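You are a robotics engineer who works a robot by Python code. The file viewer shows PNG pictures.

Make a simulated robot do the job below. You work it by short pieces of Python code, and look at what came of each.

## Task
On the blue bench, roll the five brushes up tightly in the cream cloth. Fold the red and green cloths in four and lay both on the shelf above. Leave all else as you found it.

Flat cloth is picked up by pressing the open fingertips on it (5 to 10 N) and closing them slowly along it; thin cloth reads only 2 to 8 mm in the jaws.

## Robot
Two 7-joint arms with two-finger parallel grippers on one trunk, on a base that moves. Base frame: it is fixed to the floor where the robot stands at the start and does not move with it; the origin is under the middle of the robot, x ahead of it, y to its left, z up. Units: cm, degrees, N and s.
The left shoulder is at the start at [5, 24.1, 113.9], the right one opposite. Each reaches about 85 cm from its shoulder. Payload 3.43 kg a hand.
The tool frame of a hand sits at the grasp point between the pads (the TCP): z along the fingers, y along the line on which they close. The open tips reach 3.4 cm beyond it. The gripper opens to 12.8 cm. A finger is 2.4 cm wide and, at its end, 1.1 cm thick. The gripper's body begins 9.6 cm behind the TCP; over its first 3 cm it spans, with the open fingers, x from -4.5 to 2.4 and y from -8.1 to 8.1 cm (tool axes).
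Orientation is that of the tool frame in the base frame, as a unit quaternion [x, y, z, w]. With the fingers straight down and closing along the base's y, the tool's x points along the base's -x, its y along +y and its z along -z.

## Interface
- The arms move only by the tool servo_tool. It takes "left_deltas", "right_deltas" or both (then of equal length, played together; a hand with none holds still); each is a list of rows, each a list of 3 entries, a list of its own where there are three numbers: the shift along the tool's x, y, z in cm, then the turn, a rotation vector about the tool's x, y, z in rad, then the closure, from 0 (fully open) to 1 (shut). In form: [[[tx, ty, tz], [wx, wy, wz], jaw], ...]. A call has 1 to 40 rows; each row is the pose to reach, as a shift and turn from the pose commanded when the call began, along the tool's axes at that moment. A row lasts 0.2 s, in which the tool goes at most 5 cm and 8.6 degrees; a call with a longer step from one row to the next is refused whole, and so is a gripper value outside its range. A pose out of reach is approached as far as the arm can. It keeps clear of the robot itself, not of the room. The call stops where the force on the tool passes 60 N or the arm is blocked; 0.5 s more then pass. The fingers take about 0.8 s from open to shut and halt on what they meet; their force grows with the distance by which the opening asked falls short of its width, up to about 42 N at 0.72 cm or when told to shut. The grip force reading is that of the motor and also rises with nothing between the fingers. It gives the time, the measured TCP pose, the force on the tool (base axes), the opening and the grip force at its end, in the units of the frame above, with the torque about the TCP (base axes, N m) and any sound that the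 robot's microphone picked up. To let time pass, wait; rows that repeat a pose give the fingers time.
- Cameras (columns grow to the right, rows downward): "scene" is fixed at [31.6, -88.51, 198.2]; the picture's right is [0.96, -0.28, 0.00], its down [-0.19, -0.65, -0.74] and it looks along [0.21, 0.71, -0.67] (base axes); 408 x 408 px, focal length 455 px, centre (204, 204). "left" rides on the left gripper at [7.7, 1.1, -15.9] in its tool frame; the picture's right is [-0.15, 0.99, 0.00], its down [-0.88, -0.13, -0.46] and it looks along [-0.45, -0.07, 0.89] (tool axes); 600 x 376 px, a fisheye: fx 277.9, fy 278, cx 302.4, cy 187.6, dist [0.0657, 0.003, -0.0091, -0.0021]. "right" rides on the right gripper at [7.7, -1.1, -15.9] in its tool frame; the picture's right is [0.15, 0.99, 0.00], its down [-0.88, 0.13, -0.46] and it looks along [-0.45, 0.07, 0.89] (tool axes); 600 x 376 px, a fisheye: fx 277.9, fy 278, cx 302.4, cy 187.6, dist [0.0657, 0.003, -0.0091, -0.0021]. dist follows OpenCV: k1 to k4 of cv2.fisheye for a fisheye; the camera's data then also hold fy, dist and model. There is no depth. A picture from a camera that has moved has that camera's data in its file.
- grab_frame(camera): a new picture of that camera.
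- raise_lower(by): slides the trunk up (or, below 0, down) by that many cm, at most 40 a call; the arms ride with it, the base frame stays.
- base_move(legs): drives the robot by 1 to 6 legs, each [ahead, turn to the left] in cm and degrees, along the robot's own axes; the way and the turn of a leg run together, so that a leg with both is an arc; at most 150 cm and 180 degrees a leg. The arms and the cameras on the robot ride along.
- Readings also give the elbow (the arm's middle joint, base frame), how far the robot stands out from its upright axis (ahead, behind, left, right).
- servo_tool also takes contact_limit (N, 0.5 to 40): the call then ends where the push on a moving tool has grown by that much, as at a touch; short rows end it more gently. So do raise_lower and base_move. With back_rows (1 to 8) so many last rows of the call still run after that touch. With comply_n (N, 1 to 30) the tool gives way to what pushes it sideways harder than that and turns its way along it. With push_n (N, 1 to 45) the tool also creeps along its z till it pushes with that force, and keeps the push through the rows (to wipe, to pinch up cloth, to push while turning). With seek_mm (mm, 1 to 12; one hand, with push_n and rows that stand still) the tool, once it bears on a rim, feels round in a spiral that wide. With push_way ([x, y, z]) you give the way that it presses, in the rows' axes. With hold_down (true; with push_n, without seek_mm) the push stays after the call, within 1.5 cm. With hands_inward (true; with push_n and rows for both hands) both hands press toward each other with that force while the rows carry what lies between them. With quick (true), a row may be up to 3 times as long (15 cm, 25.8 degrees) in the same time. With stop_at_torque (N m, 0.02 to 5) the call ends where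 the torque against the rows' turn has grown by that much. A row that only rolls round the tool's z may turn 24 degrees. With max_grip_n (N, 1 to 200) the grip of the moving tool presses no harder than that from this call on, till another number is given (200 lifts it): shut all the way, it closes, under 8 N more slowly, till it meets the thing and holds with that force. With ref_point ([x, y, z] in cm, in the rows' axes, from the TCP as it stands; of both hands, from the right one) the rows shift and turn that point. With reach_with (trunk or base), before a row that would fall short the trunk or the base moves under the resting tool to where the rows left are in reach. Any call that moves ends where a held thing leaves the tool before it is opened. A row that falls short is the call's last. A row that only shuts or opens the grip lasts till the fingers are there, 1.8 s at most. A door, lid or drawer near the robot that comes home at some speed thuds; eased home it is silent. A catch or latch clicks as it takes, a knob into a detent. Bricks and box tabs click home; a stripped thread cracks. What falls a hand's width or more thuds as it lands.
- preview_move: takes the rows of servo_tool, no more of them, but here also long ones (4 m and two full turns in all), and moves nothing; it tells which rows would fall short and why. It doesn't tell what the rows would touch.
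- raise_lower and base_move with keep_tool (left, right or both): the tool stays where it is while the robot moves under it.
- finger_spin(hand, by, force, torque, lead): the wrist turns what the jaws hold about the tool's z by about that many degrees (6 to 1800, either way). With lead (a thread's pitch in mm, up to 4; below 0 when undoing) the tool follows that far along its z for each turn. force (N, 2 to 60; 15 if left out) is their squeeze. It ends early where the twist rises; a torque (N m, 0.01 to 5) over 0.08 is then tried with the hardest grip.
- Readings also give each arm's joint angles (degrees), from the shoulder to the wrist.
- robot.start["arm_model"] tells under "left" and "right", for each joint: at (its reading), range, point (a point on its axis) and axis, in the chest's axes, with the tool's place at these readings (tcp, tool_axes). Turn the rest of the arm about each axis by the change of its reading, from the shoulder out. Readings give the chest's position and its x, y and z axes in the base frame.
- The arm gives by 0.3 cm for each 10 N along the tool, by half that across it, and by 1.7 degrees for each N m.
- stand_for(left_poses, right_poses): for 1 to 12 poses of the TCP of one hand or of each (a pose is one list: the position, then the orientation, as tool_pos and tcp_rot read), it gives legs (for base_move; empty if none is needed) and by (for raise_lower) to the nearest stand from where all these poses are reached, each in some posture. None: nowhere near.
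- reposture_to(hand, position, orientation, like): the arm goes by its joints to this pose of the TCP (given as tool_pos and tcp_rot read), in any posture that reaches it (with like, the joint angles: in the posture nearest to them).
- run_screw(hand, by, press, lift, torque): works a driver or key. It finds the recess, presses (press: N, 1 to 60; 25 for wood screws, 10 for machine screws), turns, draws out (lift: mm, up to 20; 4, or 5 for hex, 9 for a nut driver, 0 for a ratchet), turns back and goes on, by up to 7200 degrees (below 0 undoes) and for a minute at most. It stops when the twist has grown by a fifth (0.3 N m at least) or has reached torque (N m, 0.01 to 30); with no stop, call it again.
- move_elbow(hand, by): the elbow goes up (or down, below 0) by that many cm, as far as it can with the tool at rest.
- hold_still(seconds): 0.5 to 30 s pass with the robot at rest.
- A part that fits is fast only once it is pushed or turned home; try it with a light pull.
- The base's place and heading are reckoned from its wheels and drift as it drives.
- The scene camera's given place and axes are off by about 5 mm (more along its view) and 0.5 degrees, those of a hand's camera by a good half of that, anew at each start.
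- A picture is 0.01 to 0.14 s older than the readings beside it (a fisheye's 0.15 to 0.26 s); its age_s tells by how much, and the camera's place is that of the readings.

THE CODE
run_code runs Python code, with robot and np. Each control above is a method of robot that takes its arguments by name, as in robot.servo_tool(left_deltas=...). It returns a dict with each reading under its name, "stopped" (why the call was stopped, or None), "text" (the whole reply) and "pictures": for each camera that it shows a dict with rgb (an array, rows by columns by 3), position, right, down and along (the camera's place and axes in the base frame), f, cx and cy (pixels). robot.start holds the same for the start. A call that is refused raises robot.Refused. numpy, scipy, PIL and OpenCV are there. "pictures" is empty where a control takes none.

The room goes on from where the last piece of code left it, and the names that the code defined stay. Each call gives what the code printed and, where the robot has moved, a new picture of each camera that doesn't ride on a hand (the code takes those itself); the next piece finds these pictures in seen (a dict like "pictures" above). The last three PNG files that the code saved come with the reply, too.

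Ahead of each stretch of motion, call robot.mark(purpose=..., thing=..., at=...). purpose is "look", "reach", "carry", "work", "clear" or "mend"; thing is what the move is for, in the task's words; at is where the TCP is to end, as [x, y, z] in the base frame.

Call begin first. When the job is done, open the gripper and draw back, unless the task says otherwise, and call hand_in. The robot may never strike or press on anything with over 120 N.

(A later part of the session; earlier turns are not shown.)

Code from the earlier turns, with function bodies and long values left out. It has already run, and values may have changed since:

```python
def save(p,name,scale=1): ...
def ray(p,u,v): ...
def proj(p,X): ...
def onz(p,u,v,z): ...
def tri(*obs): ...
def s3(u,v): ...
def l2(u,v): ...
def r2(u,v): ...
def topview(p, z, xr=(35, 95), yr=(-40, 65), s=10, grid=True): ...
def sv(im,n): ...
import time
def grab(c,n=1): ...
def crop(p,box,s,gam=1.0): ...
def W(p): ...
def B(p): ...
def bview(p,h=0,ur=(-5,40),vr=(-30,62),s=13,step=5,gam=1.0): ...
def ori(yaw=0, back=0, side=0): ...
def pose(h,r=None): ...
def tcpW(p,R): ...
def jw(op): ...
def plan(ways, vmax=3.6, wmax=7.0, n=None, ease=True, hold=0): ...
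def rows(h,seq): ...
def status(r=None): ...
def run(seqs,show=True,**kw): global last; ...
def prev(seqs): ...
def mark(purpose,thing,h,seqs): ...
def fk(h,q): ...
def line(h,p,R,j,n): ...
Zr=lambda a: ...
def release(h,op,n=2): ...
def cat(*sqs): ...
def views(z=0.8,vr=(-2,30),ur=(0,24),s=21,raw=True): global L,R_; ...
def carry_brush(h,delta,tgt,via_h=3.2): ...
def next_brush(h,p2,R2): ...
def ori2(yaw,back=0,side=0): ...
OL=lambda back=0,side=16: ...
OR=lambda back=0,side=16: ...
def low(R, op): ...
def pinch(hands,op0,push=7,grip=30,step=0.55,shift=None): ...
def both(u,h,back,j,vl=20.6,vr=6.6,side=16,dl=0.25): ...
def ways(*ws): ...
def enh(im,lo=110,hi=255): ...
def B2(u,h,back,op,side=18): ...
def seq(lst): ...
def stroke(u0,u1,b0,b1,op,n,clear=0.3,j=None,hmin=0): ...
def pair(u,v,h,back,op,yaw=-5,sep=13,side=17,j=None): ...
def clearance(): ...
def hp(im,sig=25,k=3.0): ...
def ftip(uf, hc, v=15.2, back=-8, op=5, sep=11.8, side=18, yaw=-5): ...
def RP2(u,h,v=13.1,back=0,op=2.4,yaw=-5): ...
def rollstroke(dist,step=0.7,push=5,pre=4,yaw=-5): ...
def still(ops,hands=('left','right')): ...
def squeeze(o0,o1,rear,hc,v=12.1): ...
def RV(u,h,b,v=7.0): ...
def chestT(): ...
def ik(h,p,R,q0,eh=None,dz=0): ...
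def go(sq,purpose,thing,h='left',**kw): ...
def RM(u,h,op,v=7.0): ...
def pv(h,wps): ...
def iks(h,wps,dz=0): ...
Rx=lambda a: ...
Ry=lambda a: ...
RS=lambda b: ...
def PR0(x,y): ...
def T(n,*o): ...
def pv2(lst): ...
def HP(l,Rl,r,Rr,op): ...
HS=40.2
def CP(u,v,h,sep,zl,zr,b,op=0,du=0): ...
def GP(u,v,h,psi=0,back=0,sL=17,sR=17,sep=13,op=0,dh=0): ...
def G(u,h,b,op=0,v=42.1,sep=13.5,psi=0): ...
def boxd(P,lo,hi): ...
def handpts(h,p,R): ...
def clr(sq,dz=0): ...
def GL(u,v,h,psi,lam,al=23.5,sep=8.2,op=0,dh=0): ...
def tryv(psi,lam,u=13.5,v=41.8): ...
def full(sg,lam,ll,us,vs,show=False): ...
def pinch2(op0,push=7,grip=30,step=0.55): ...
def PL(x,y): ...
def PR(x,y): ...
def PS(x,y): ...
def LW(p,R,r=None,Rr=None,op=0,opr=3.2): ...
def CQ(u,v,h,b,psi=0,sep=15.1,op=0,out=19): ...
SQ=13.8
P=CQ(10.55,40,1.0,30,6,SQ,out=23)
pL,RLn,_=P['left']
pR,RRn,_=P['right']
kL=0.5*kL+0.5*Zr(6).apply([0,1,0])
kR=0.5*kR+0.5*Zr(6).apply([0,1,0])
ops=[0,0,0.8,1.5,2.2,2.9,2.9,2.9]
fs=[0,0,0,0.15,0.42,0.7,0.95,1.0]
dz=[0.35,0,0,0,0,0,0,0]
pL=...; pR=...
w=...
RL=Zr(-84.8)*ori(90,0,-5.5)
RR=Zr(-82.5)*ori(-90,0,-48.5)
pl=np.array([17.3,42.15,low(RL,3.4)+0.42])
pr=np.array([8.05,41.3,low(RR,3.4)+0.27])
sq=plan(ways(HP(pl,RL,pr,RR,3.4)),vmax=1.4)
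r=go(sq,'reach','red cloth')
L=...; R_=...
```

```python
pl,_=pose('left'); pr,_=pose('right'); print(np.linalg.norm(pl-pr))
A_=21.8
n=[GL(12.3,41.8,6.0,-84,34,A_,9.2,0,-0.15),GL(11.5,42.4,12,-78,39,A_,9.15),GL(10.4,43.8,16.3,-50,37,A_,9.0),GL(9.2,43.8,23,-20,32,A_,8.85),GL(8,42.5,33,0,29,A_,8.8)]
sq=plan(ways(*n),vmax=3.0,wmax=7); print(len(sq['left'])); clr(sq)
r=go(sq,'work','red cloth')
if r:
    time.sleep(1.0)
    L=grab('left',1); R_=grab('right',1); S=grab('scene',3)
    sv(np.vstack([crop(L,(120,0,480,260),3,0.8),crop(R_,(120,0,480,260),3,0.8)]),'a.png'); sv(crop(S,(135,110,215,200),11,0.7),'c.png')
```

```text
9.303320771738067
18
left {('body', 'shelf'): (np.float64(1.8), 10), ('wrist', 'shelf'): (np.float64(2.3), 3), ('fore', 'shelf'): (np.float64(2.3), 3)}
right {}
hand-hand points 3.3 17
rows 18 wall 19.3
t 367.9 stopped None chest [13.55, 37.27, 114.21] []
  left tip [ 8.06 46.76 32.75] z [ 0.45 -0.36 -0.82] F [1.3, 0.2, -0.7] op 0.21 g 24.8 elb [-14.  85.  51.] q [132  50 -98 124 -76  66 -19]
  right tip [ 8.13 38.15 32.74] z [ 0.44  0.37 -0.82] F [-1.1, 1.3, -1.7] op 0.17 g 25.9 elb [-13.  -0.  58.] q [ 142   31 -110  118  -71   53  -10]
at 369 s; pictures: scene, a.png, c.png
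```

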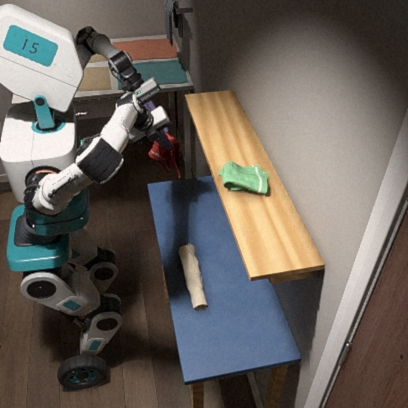

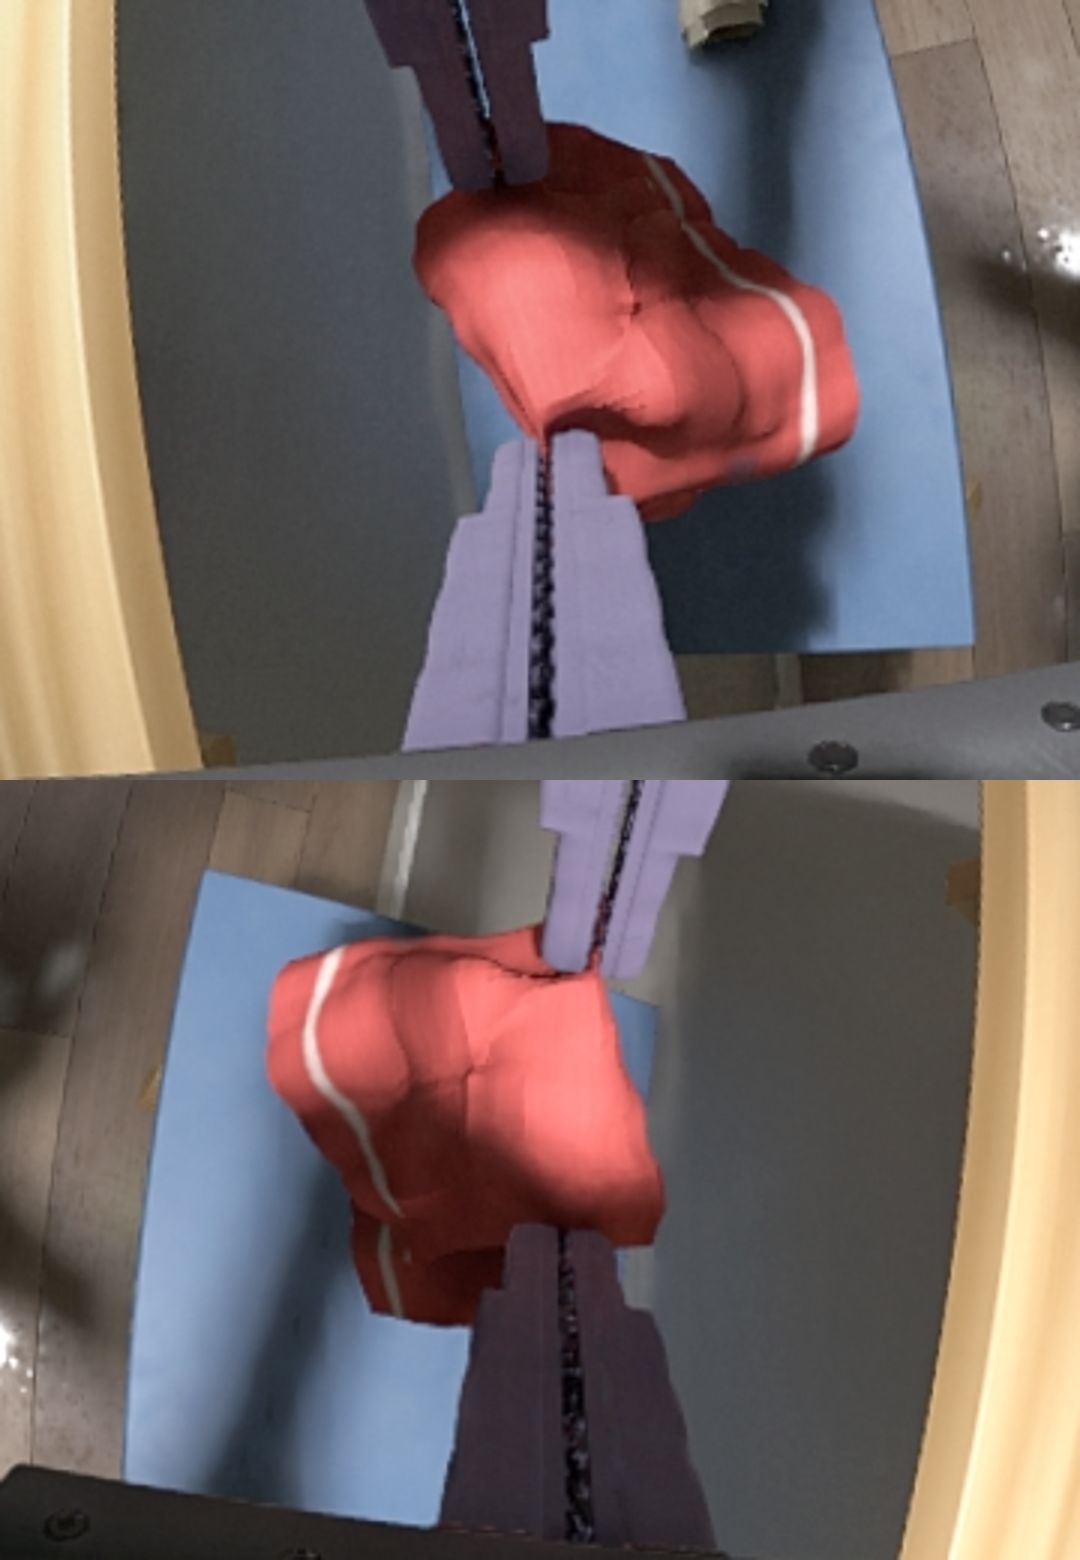

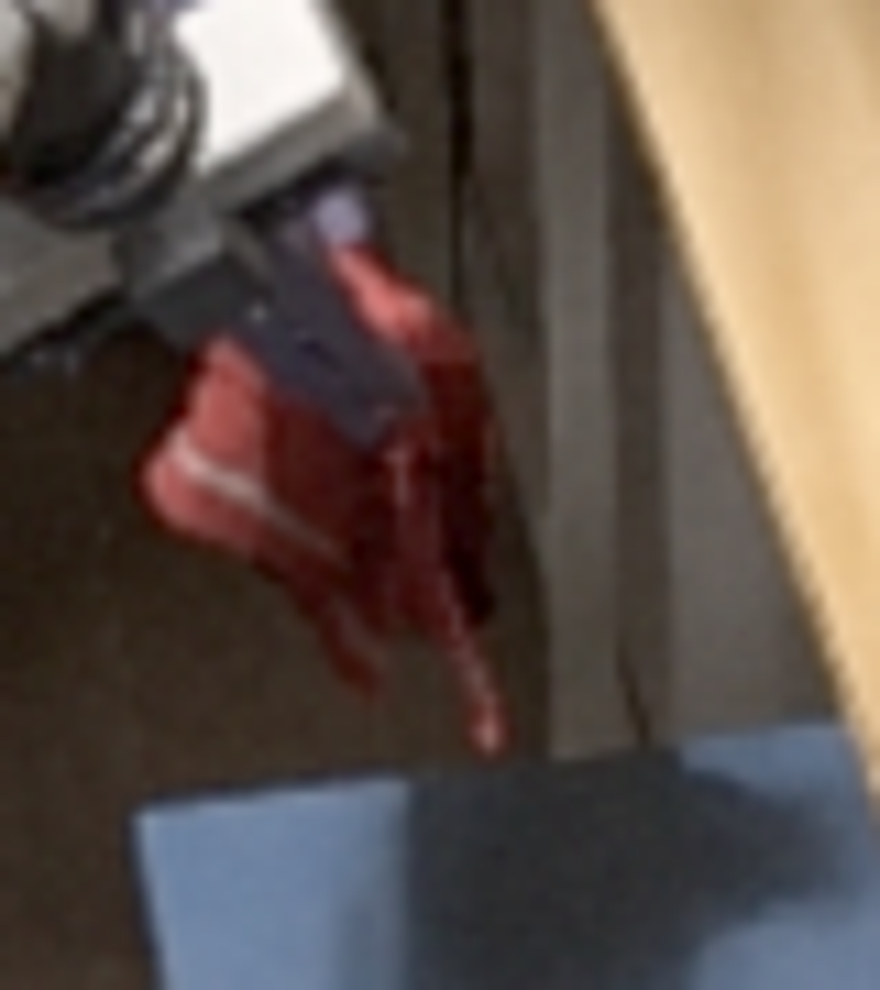

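```python
SP=9.2
n=[GL(9.5,44,41,0,28,A_,9.0),GL(13,46.3,44.4,0,26,A_,SP),GL(18,47,43.5,0,25,A_,SP),GL(24,47,42.6,0,25,A_,SP),GL(29.0,47,42.0,0,26,A_,SP)]
sq=plan(ways(*n),vmax=2.6,wmax=7); print(len(sq['left'])); clr(sq)
r=go(sq,'carry','red cloth')
if r:
    L=grab('left',4); R_=grab('right',4); S=grab('scene',6)
    sv(np.vstack([crop(L,(120,0,480,260),3,0.9),crop(R_,(120,0,480,260),3,0.9)]),'a.png'); sv(crop(S,(185,70,255,140),13,0.7),'b.png')
    sv(np.hstack([bview(L,41.2,vr=(36,58),ur=(14,36),s=27,step=2),bview(R_,41.2,vr=(36,58),ur=(14,36),s=27,step=2)]),'c.png')
```

```text
14
left {('body', 'wall'): (np.float64(2.6), 13)}
right {('body', 'wall'): (np.float64(2.6), 13)}
hand-hand points 2.9 0
rows 14 wall 12.4
t 371.8 stopped None chest [13.54, 37.27, 114.17] []
  left tip [28.93 51.73 41.98] z [ 0.41 -0.37 -0.83] F [-2.1, -1.3, 0.9] op 0.21 g 25.4 elb [-6. 75. 52.] q [122  28 -96  58 -65  80 -61]
  right tip [29.02 42.37 41.96] z [ 0.41  0.37 -0.83] F [-0.9, 1.2, -2.3] op 0.17 g 26.3 elb [-4. 15. 54.] q [ 125    2 -103   43  -58   74  -53]
at 372 s; pictures: scene, a.png, b.png, c.png
```

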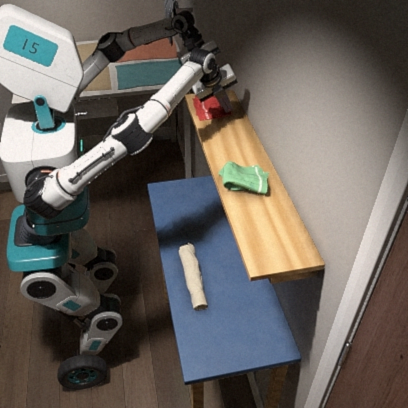

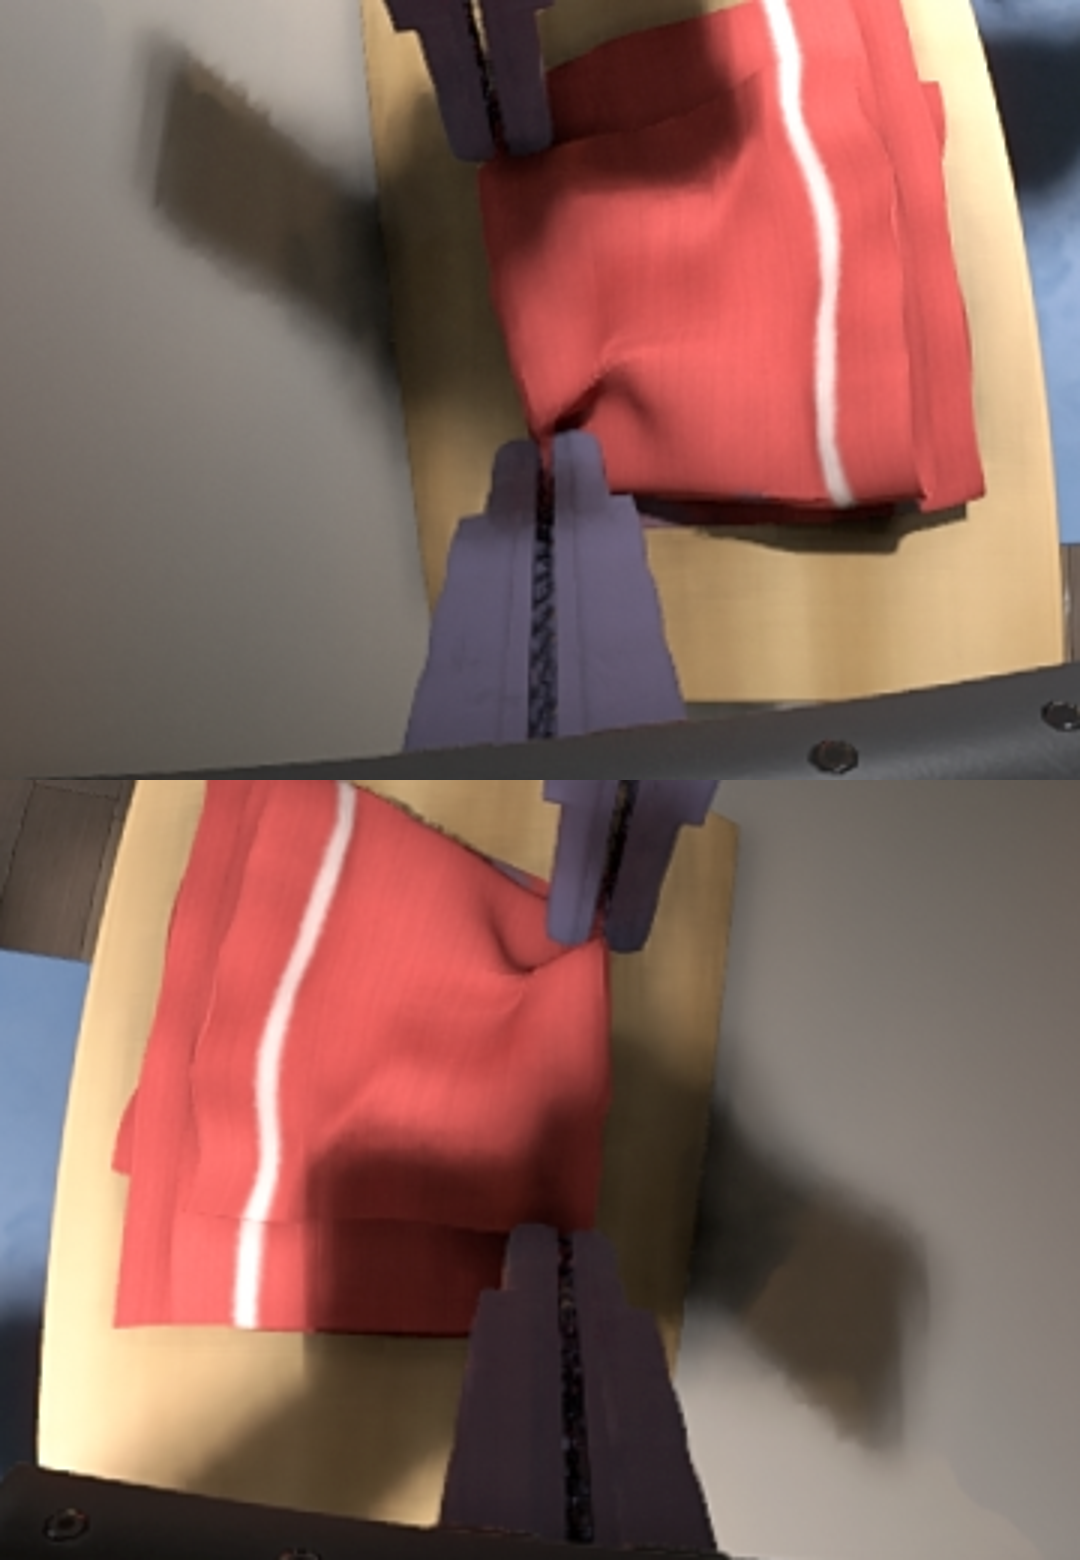

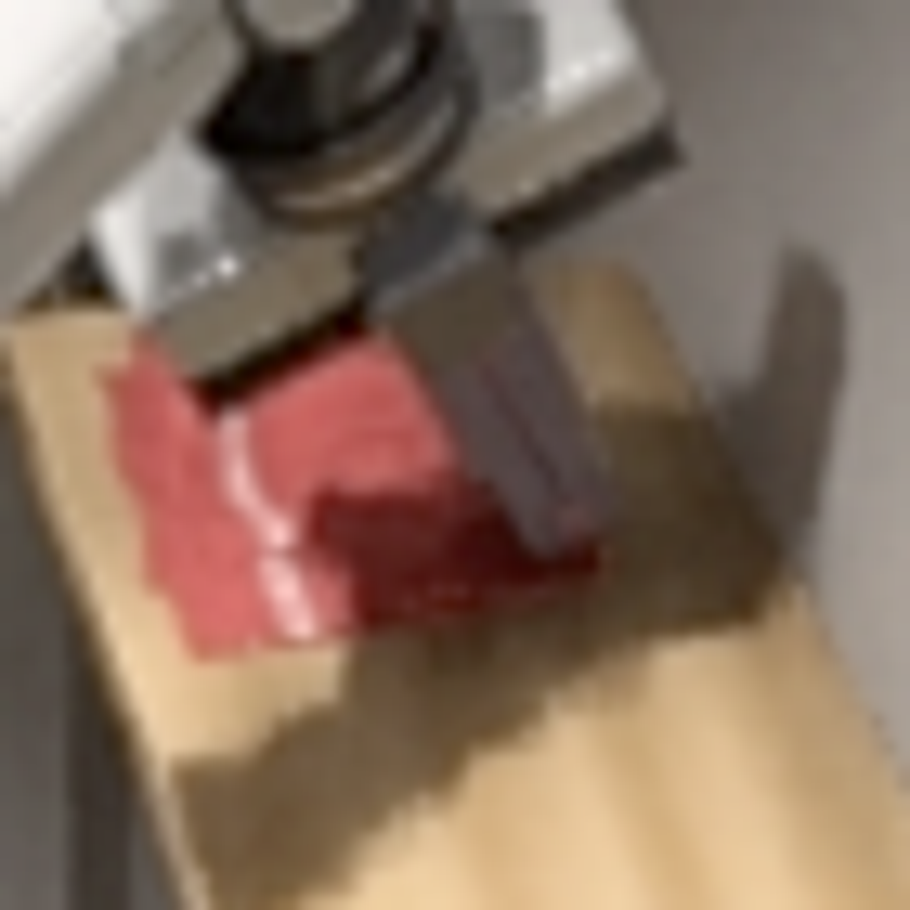

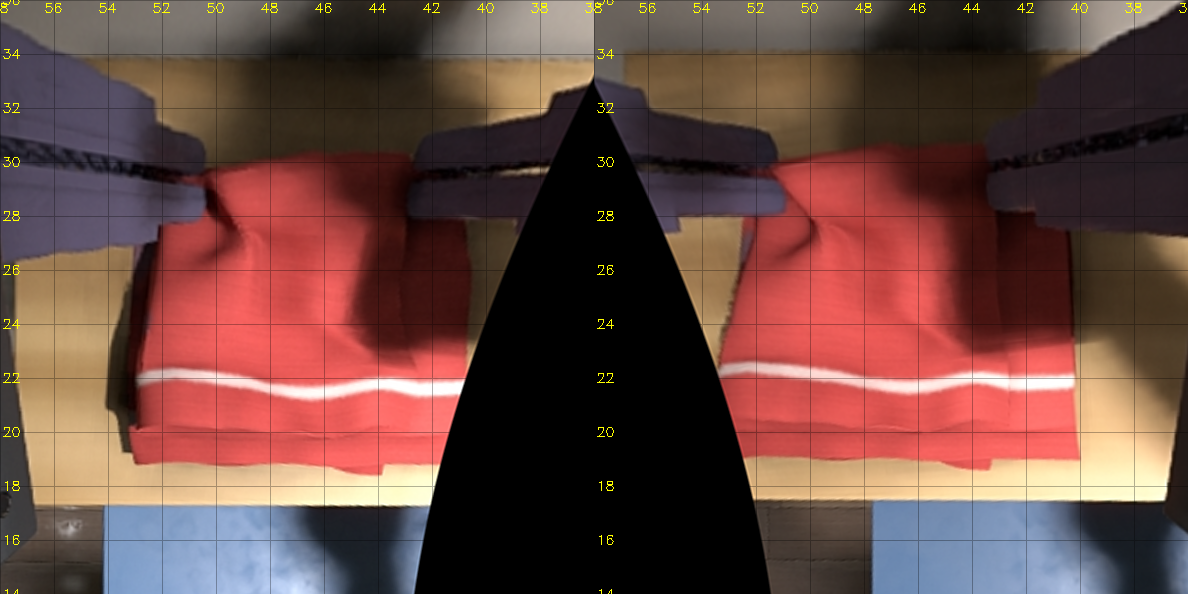

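```python
def relshelf(u,v,sp,al):
    return seq([GL(u+0.1,v,41.9,0,26,al,sp-0.2),GL(u+0.2,v,42.0,0,27,al,sp-0.2,1.0),GL(u+0.4,v,42.2,0,28,al,sp-0.2,1.7),GL(u+1.0,v,42.5,0,30,al,sp,1.7),GL(u+1.6,v,43.2,0,32,al,sp+0.3,1.7),GL(u+1.6,v,44.7,0,33,al,sp+0.8,1.7),GL(u+0.4,v,46.5,0,33,al,sp+1.2,1.9),GL(u-2.2,v,47.7,0,31,al,sp+1.4,2.4),GL(u-4.7,v,48,0,28,al,sp+1.6,3.0),GL(u-5.7,v,48,0,27,al,sp+1.6,3.2)])
sq=relshelf(29.0,47,SP,A_); clr(sq)
r=go(sq,'clear','red cloth')
if r:
    L=grab('left',4); R_=grab('right',4); S=grab('scene',6)
    sv(np.vstack([crop(L,(120,0,480,260),3,0.8),crop(R_,(120,0,480,260),3,0.8)]),'a.png'); sv(crop(S,(180,75,290,210),8,0.8),'b.png')
    sv(np.hstack([bview(L,41.0,vr=(36,58),ur=(14,36),s=27,step=2,gam=0.7),bview(R_,41.0,vr=(36,58),ur=(14,36),s=27,step=2,gam=0.7)]),'c.png')
```

```text
left {('body', 'wall'): (np.float64(2.3), 4)}
right {('body', 'wall'): (np.float64(2.3), 4)}
hand-hand points 3.5 1
rows 10 wall 4.6
t 374.6 stopped None chest [13.56, 37.26, 114.24] []
  left tip [23.29 52.44 48.07] z [ 0.42 -0.37 -0.83] F [1.2, 0.3, -0.4] op 3.22 g 0.1 elb [-9. 77. 55.] q [130  32 -93  65 -64  86 -56]
  right tip [23.33 41.51 47.99] z [ 0.42  0.37 -0.83] F [0.3, 0.7, -1.2] op 3.29 g 0.0 elb [-7. 12. 58.] q [ 134    8 -102   53  -55   78  -48]
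at 375 s; pictures: scene, a.png, b.png, c.png
```

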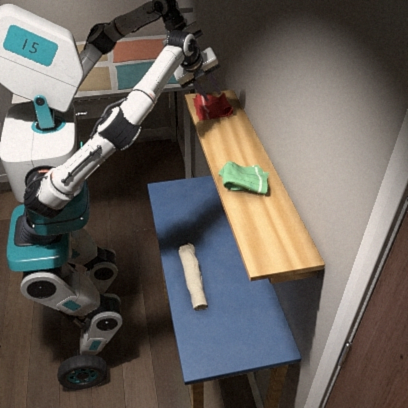

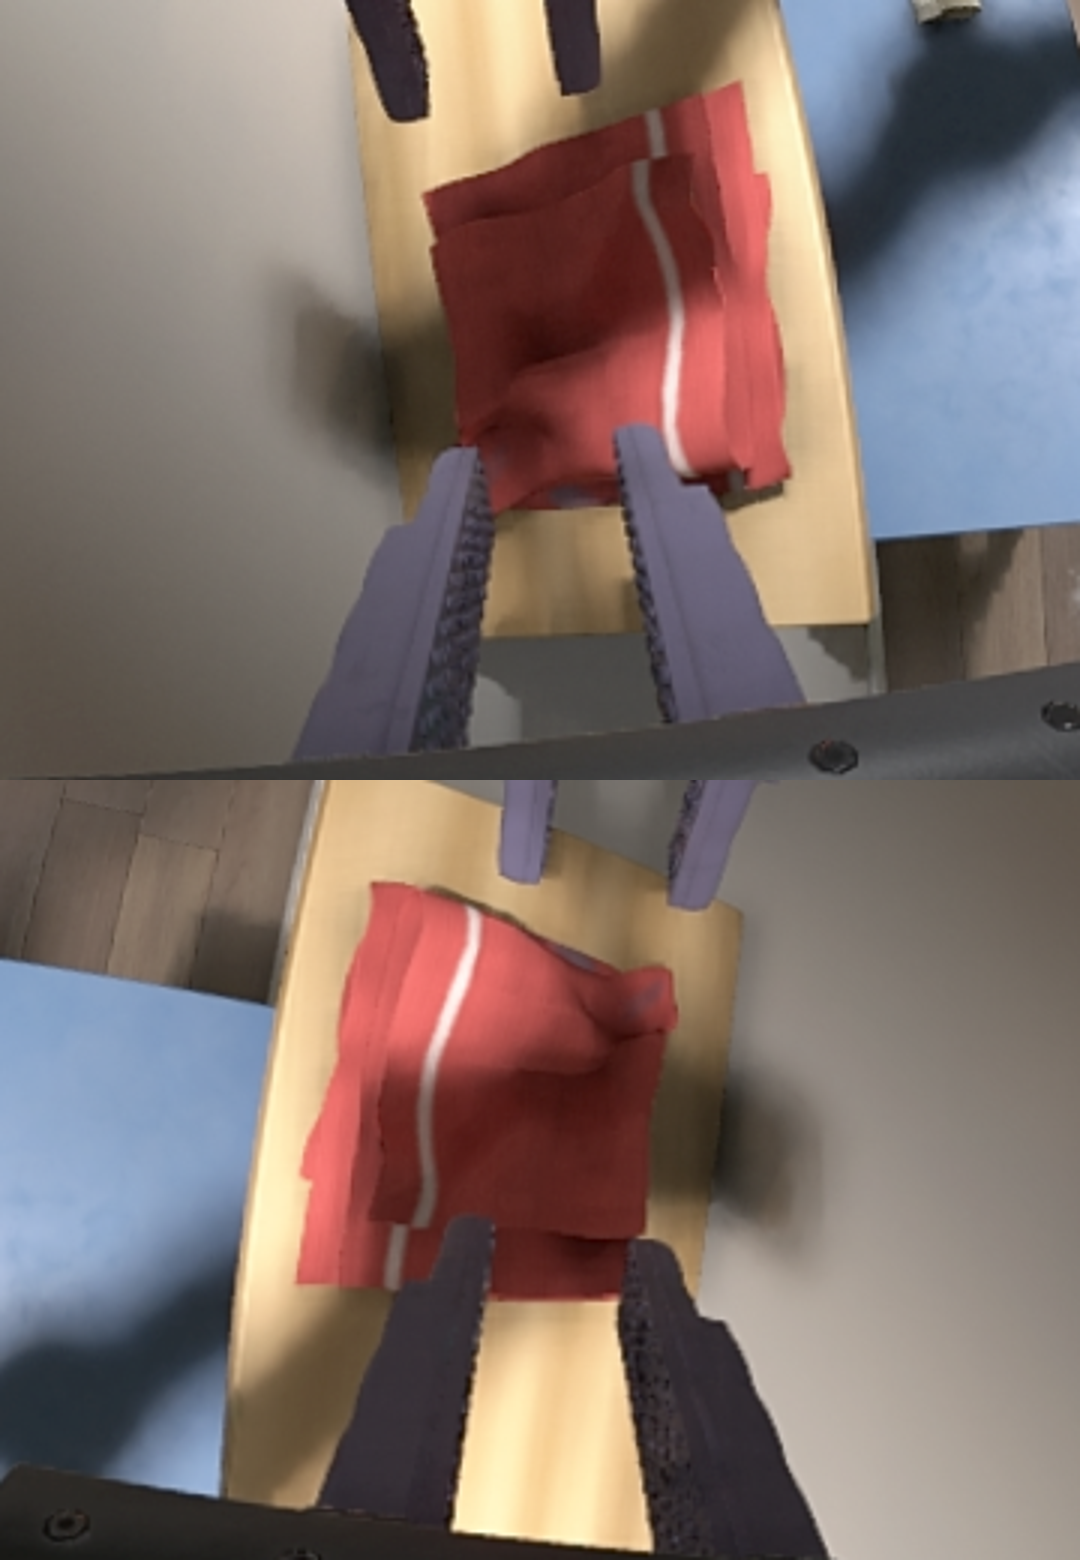

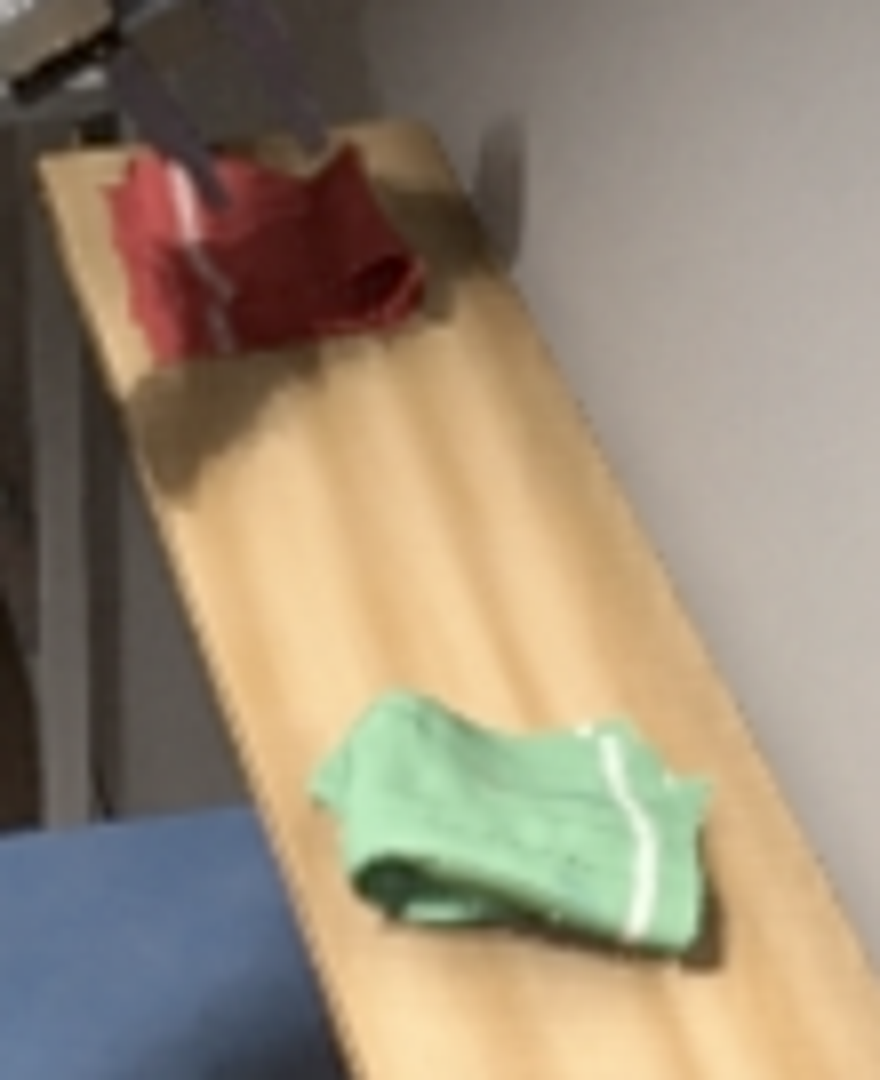

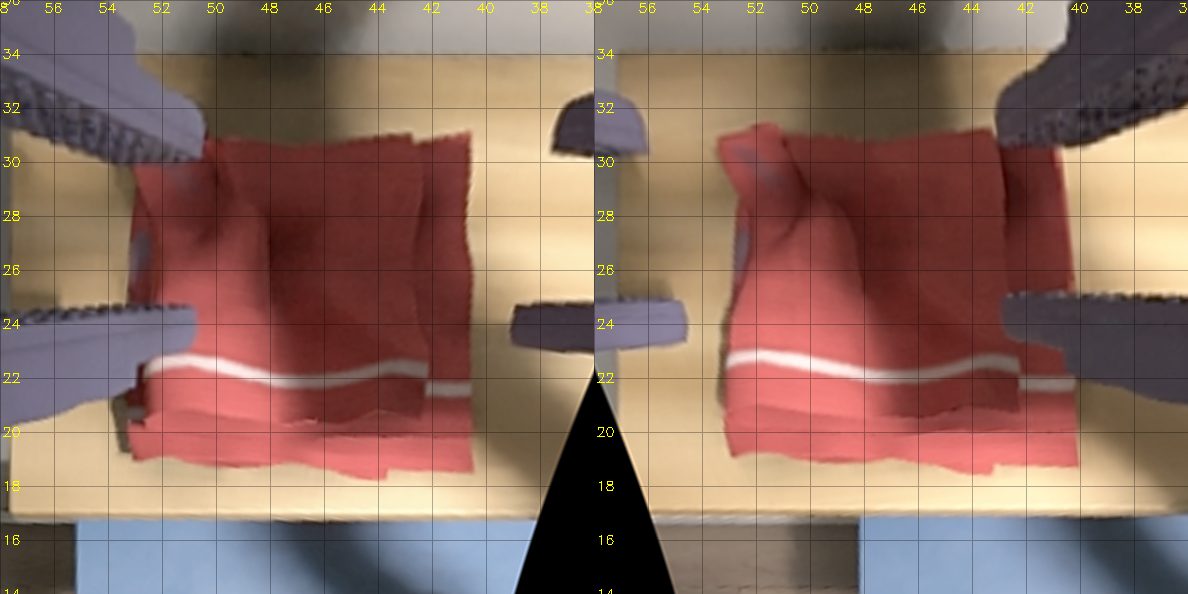

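```python
def PL(x,y): return (L,120+x/3-0.5,y/3-0.5)
def PR(x,y): return (R_,120+x/3-0.5,(y-780)/3-0.5)
T('stripe at tube',PL(678,470),PR(472,912)); T('lip right',PL(433,245),PR(645,1236)); T('hump',PL(520,372),PR(600,1068)); T('stripe mid',PL(675,330),PR(425,1100))
RG=ori(-180,32)
w=ways(HP([17,58,50],ori(90,27,18),[20,30,50],ori(-115,29,-16),3.2),HP([11,69,47],ori(100,27,14),[21,14,49.5],ori(-155,31,-6),3.2),HP([9,78,42],ori(110,27,10),[25.5,5.5,47.5],RG,3.1))
sq=plan(w,wmax=7.5); print(len(sq['left'])); clr(sq)
r=go(sq,'mend','green cloth',h='right')
if r:
    R_=grab('right',5); S=grab('scene',5)
    sv(crop(R_,(170,40,470,260),3.8,1.3),'a.png'); sv(crop(S,(205,145,285,210),12,1.0),'b.png')
    sv(bview(R_,41.2,vr=(-5,19),ur=(14,36),s=36,step=1,gam=1.3),'c.png')
```

```text
stripe at tube [22.2 52.4 42.1] [0.01, 0.01]
lip right [30.2 43.2 42.2] [0.15, 0.15]
hump [27.3 48.5 42.4] [0.17, 0.17]
stripe mid [23.6 47.2 36.6] [0.01, 0.01]
15
left {}
right {}
hand-hand points 6.5 0
rows 15 wall 2.4
t 378.2 stopped None chest [13.56, 37.26, 114.17] []
  left tip [ 9.07 78.03 41.92] z [ 0.45 -0.17 -0.88] F [0.6, -2.6, 1.0] op 3.22 g 0.0 elb [-24.  92.  45.] q [143  74 -98  94 -72 102 -46]
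  right tip [25.48  5.51 47.44] z [ 0.53  0.   -0.85] F [-1.1, 1.2, 0.4] op 3.29 g 0.1 elb [-15.  -3.  58.] q [ 145   37 -122   64  -66   83   21]
at 378 s; pictures: scene, a.png, b.png, c.png
```

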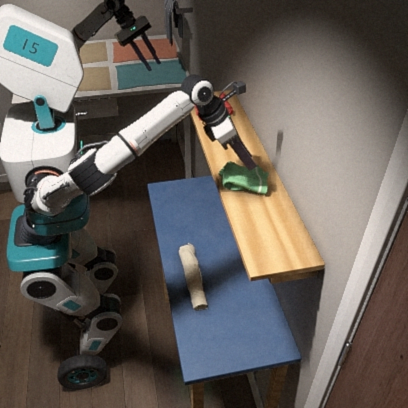

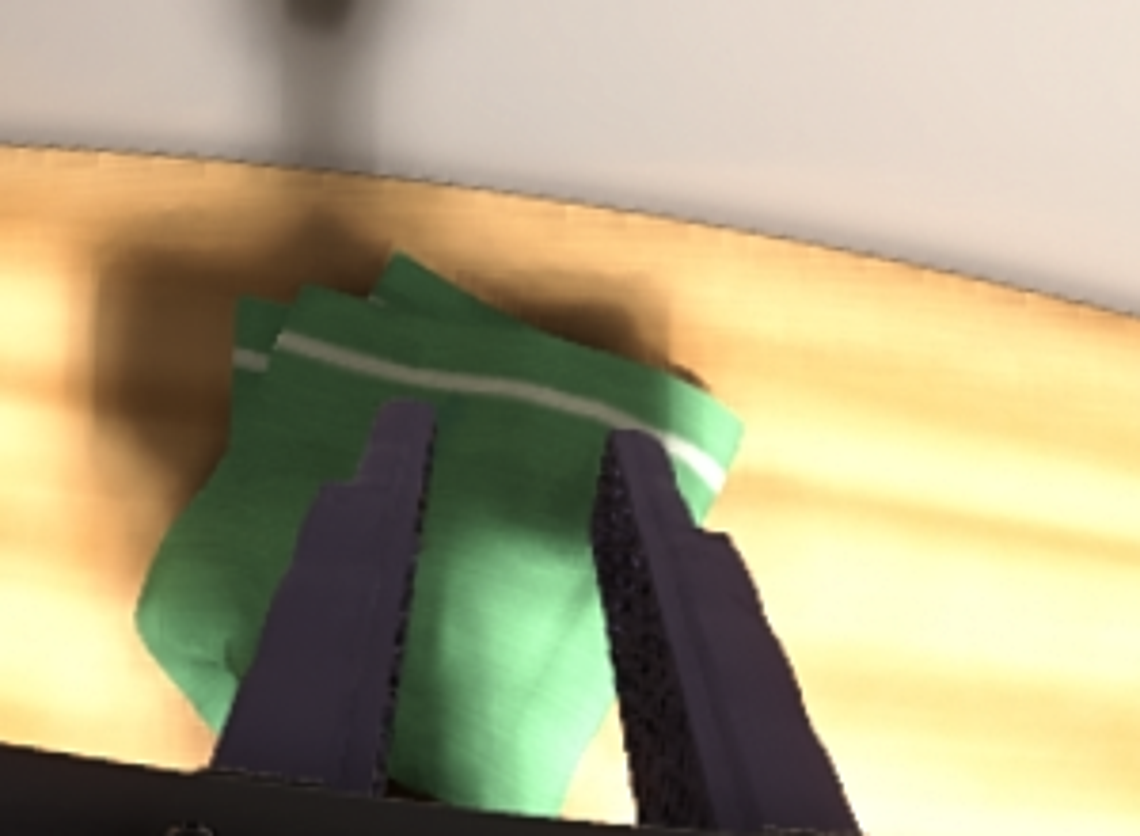

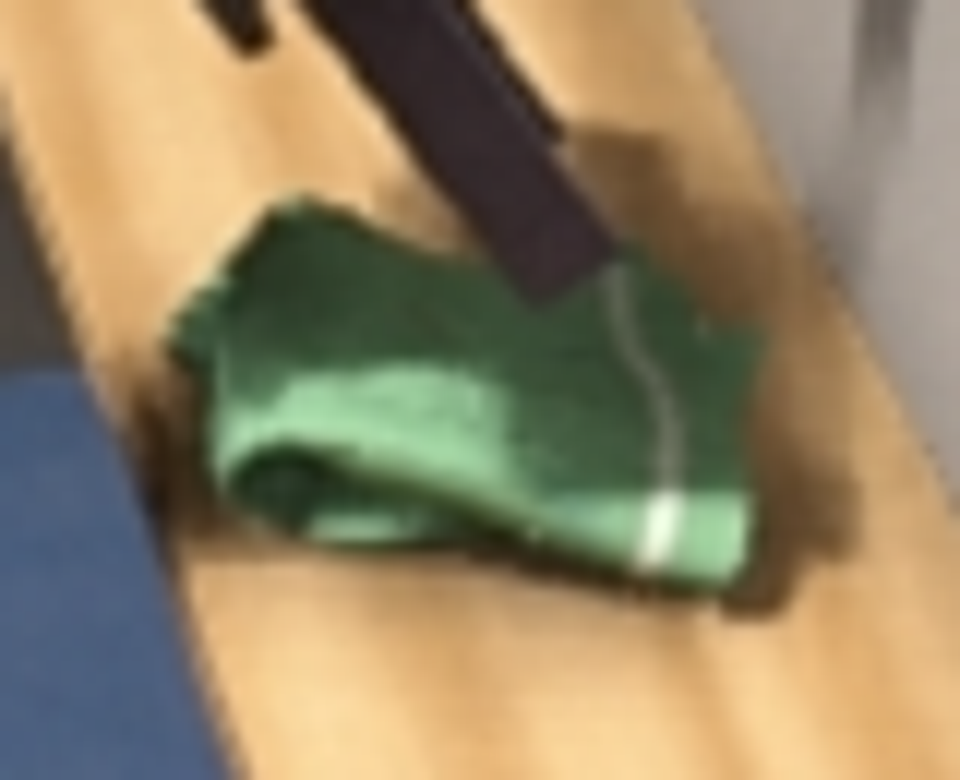

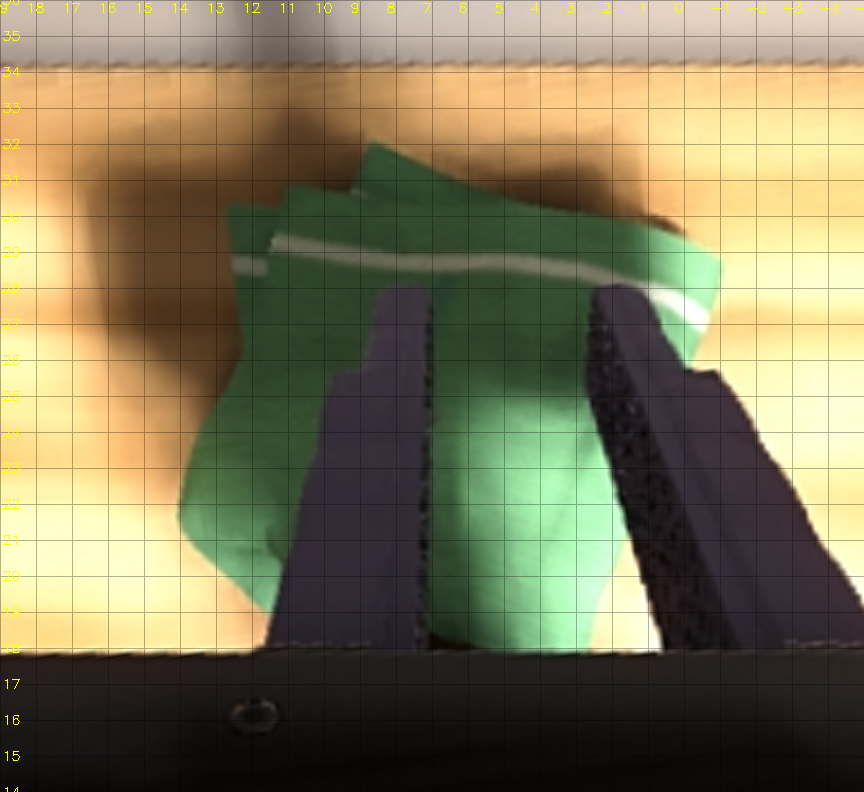

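```python
pg=np.array([29.9,4.4,HS+low(RG,3.0)+0.55])
sq=plan({'right':[(pg+[-1.2,0.2,3.0],RG,jw(3.0)),(pg,RG,jw(3.0))]},vmax=2.0)
r=go(sq,'mend','green cloth',h='right')
if r and not r['stopped']:
    pinch(['right'],3.0,push=6.5)
    R_=grab('right',4); S=grab('scene',5)
    sv(crop(R_,(170,40,470,260),3.8,1.2),'a.png'); sv(crop(S,(205,145,285,210),12,1.0),'b.png')
    sv(bview(R_,41.0,vr=(-5,19),ur=(20,36),s=36,step=1,gam=1.1),'c.png')
```

```text
rows 6 wall 2.3
t 379.7 stopped None chest [13.55, 37.26, 114.17] []
  left tip [ 9.08 78.02 41.94] z [ 0.45 -0.17 -0.88] F [0.7, -2.4, 0.7] op 3.22 g 0.0 elb [-24.  92.  46.] q [143  74 -98  94 -72 102 -46]
  right tip [29.88  4.35 41.4 ] z [ 0.53  0.   -0.85] F [-0.7, 0.6, 0.1] op 3.01 g 0.1 elb [-12.  -4.  55.] q [ 137   38 -123   63  -68   76   19]
rows 8 wall 15.0
t 383.2 stopped None chest [13.48, 37.31, 114.18] []
  left tip [ 9.01 78.1  41.96] z [ 0.45 -0.17 -0.88] F [0.5, -2.2, 0.1] op 3.22 g 0.0 elb [-24.  92.  46.] q [143  74 -98  94 -72 102 -46]
  right tip [29.89  4.54 40.95] z [ 0.54  0.01 -0.84] F [-0.9, 0.4, 6.7] op 0.24 g 25.6 elb [-12.  -4.  55.] q [ 137   39 -122   65  -69   74   20]
at 383 s; pictures: scene, a.png, b.png, c.png
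```

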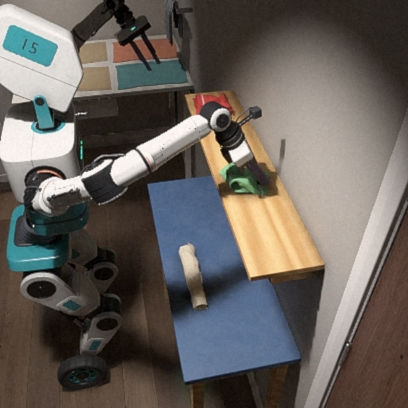

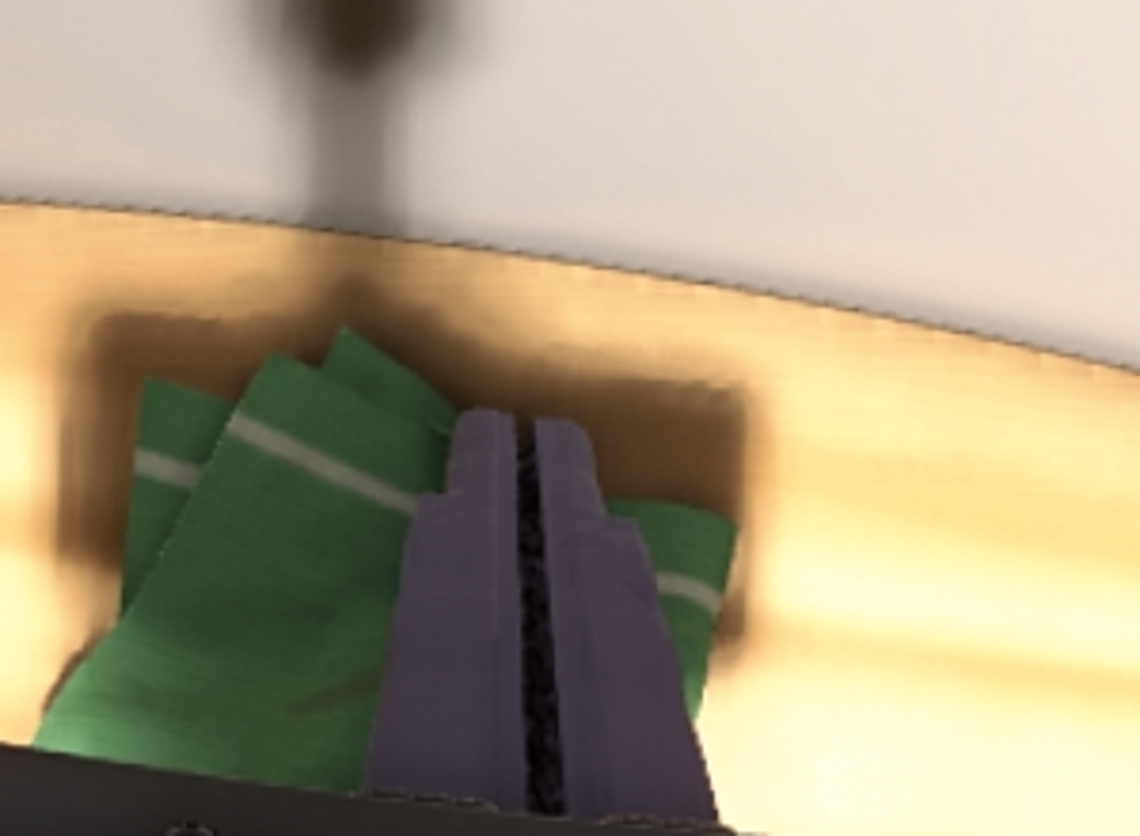

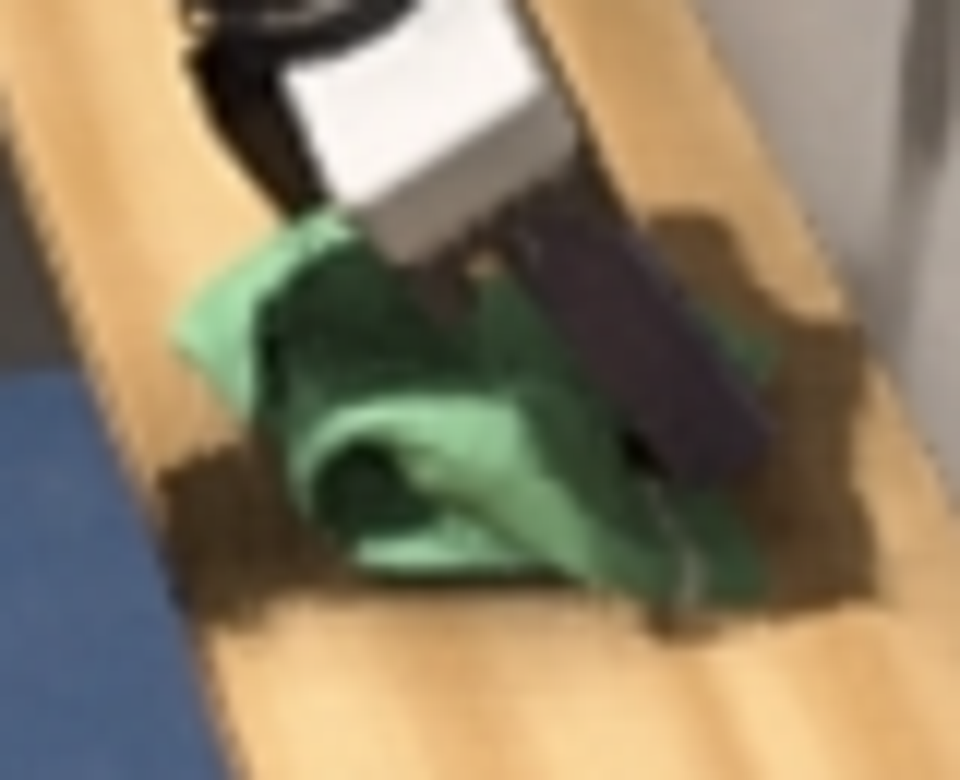

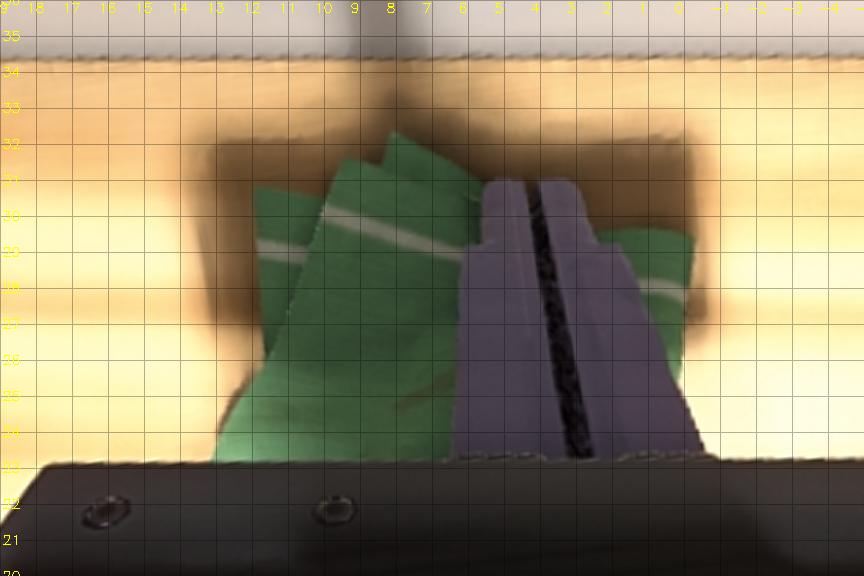

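```python
w=[([29,4.6,47],ori(-180,35),1),([24,6,54],ori(-170,40,-2),1),([13,11,56],ori(-130,34,-6),1),([6,18,49],ori(-85,24,-8),1),([3,23,38],ori(-45,17,-6),1)]
sq=plan({'right':w},vmax=3.0,wmax=7); print(len(sq['right'])); clr(sq)
r=go(sq,'mend','green cloth',h='right')
if r:
    time.sleep(2.5)
    R_=grab('right',1); L=grab('left',1); S=grab('scene',2)
    sv(np.vstack([crop(R_,(100,0,500,260),2.7,1.0),crop(L,(100,0,500,160),2.7,0.9)]),'a.png'); sv(crop(S,(125,130,225,250),8,0.8),'c.png')
```

```text
25
right {}
rows 25 wall 17.5
t 388.6 stopped None chest [13.56, 37.27, 114.2] []
  left tip [ 9.09 78.06 41.95] z [ 0.45 -0.17 -0.88] F [1.5, -0.8, -0.1] op 3.22 g 0.0 elb [-24.  92.  46.] q [143  74 -98  94 -72 102 -46]
  right tip [ 3.03 22.99 37.53] z [ 0.28  0.1  -0.96] F [0.0, -0.1, -1.0] op 0.24 g 24.9 elb [-16.  -6.  56.] q [ 144   45 -100  113  -57   90  -68]
at 391 s; pictures: scene, a.png, c.png
```

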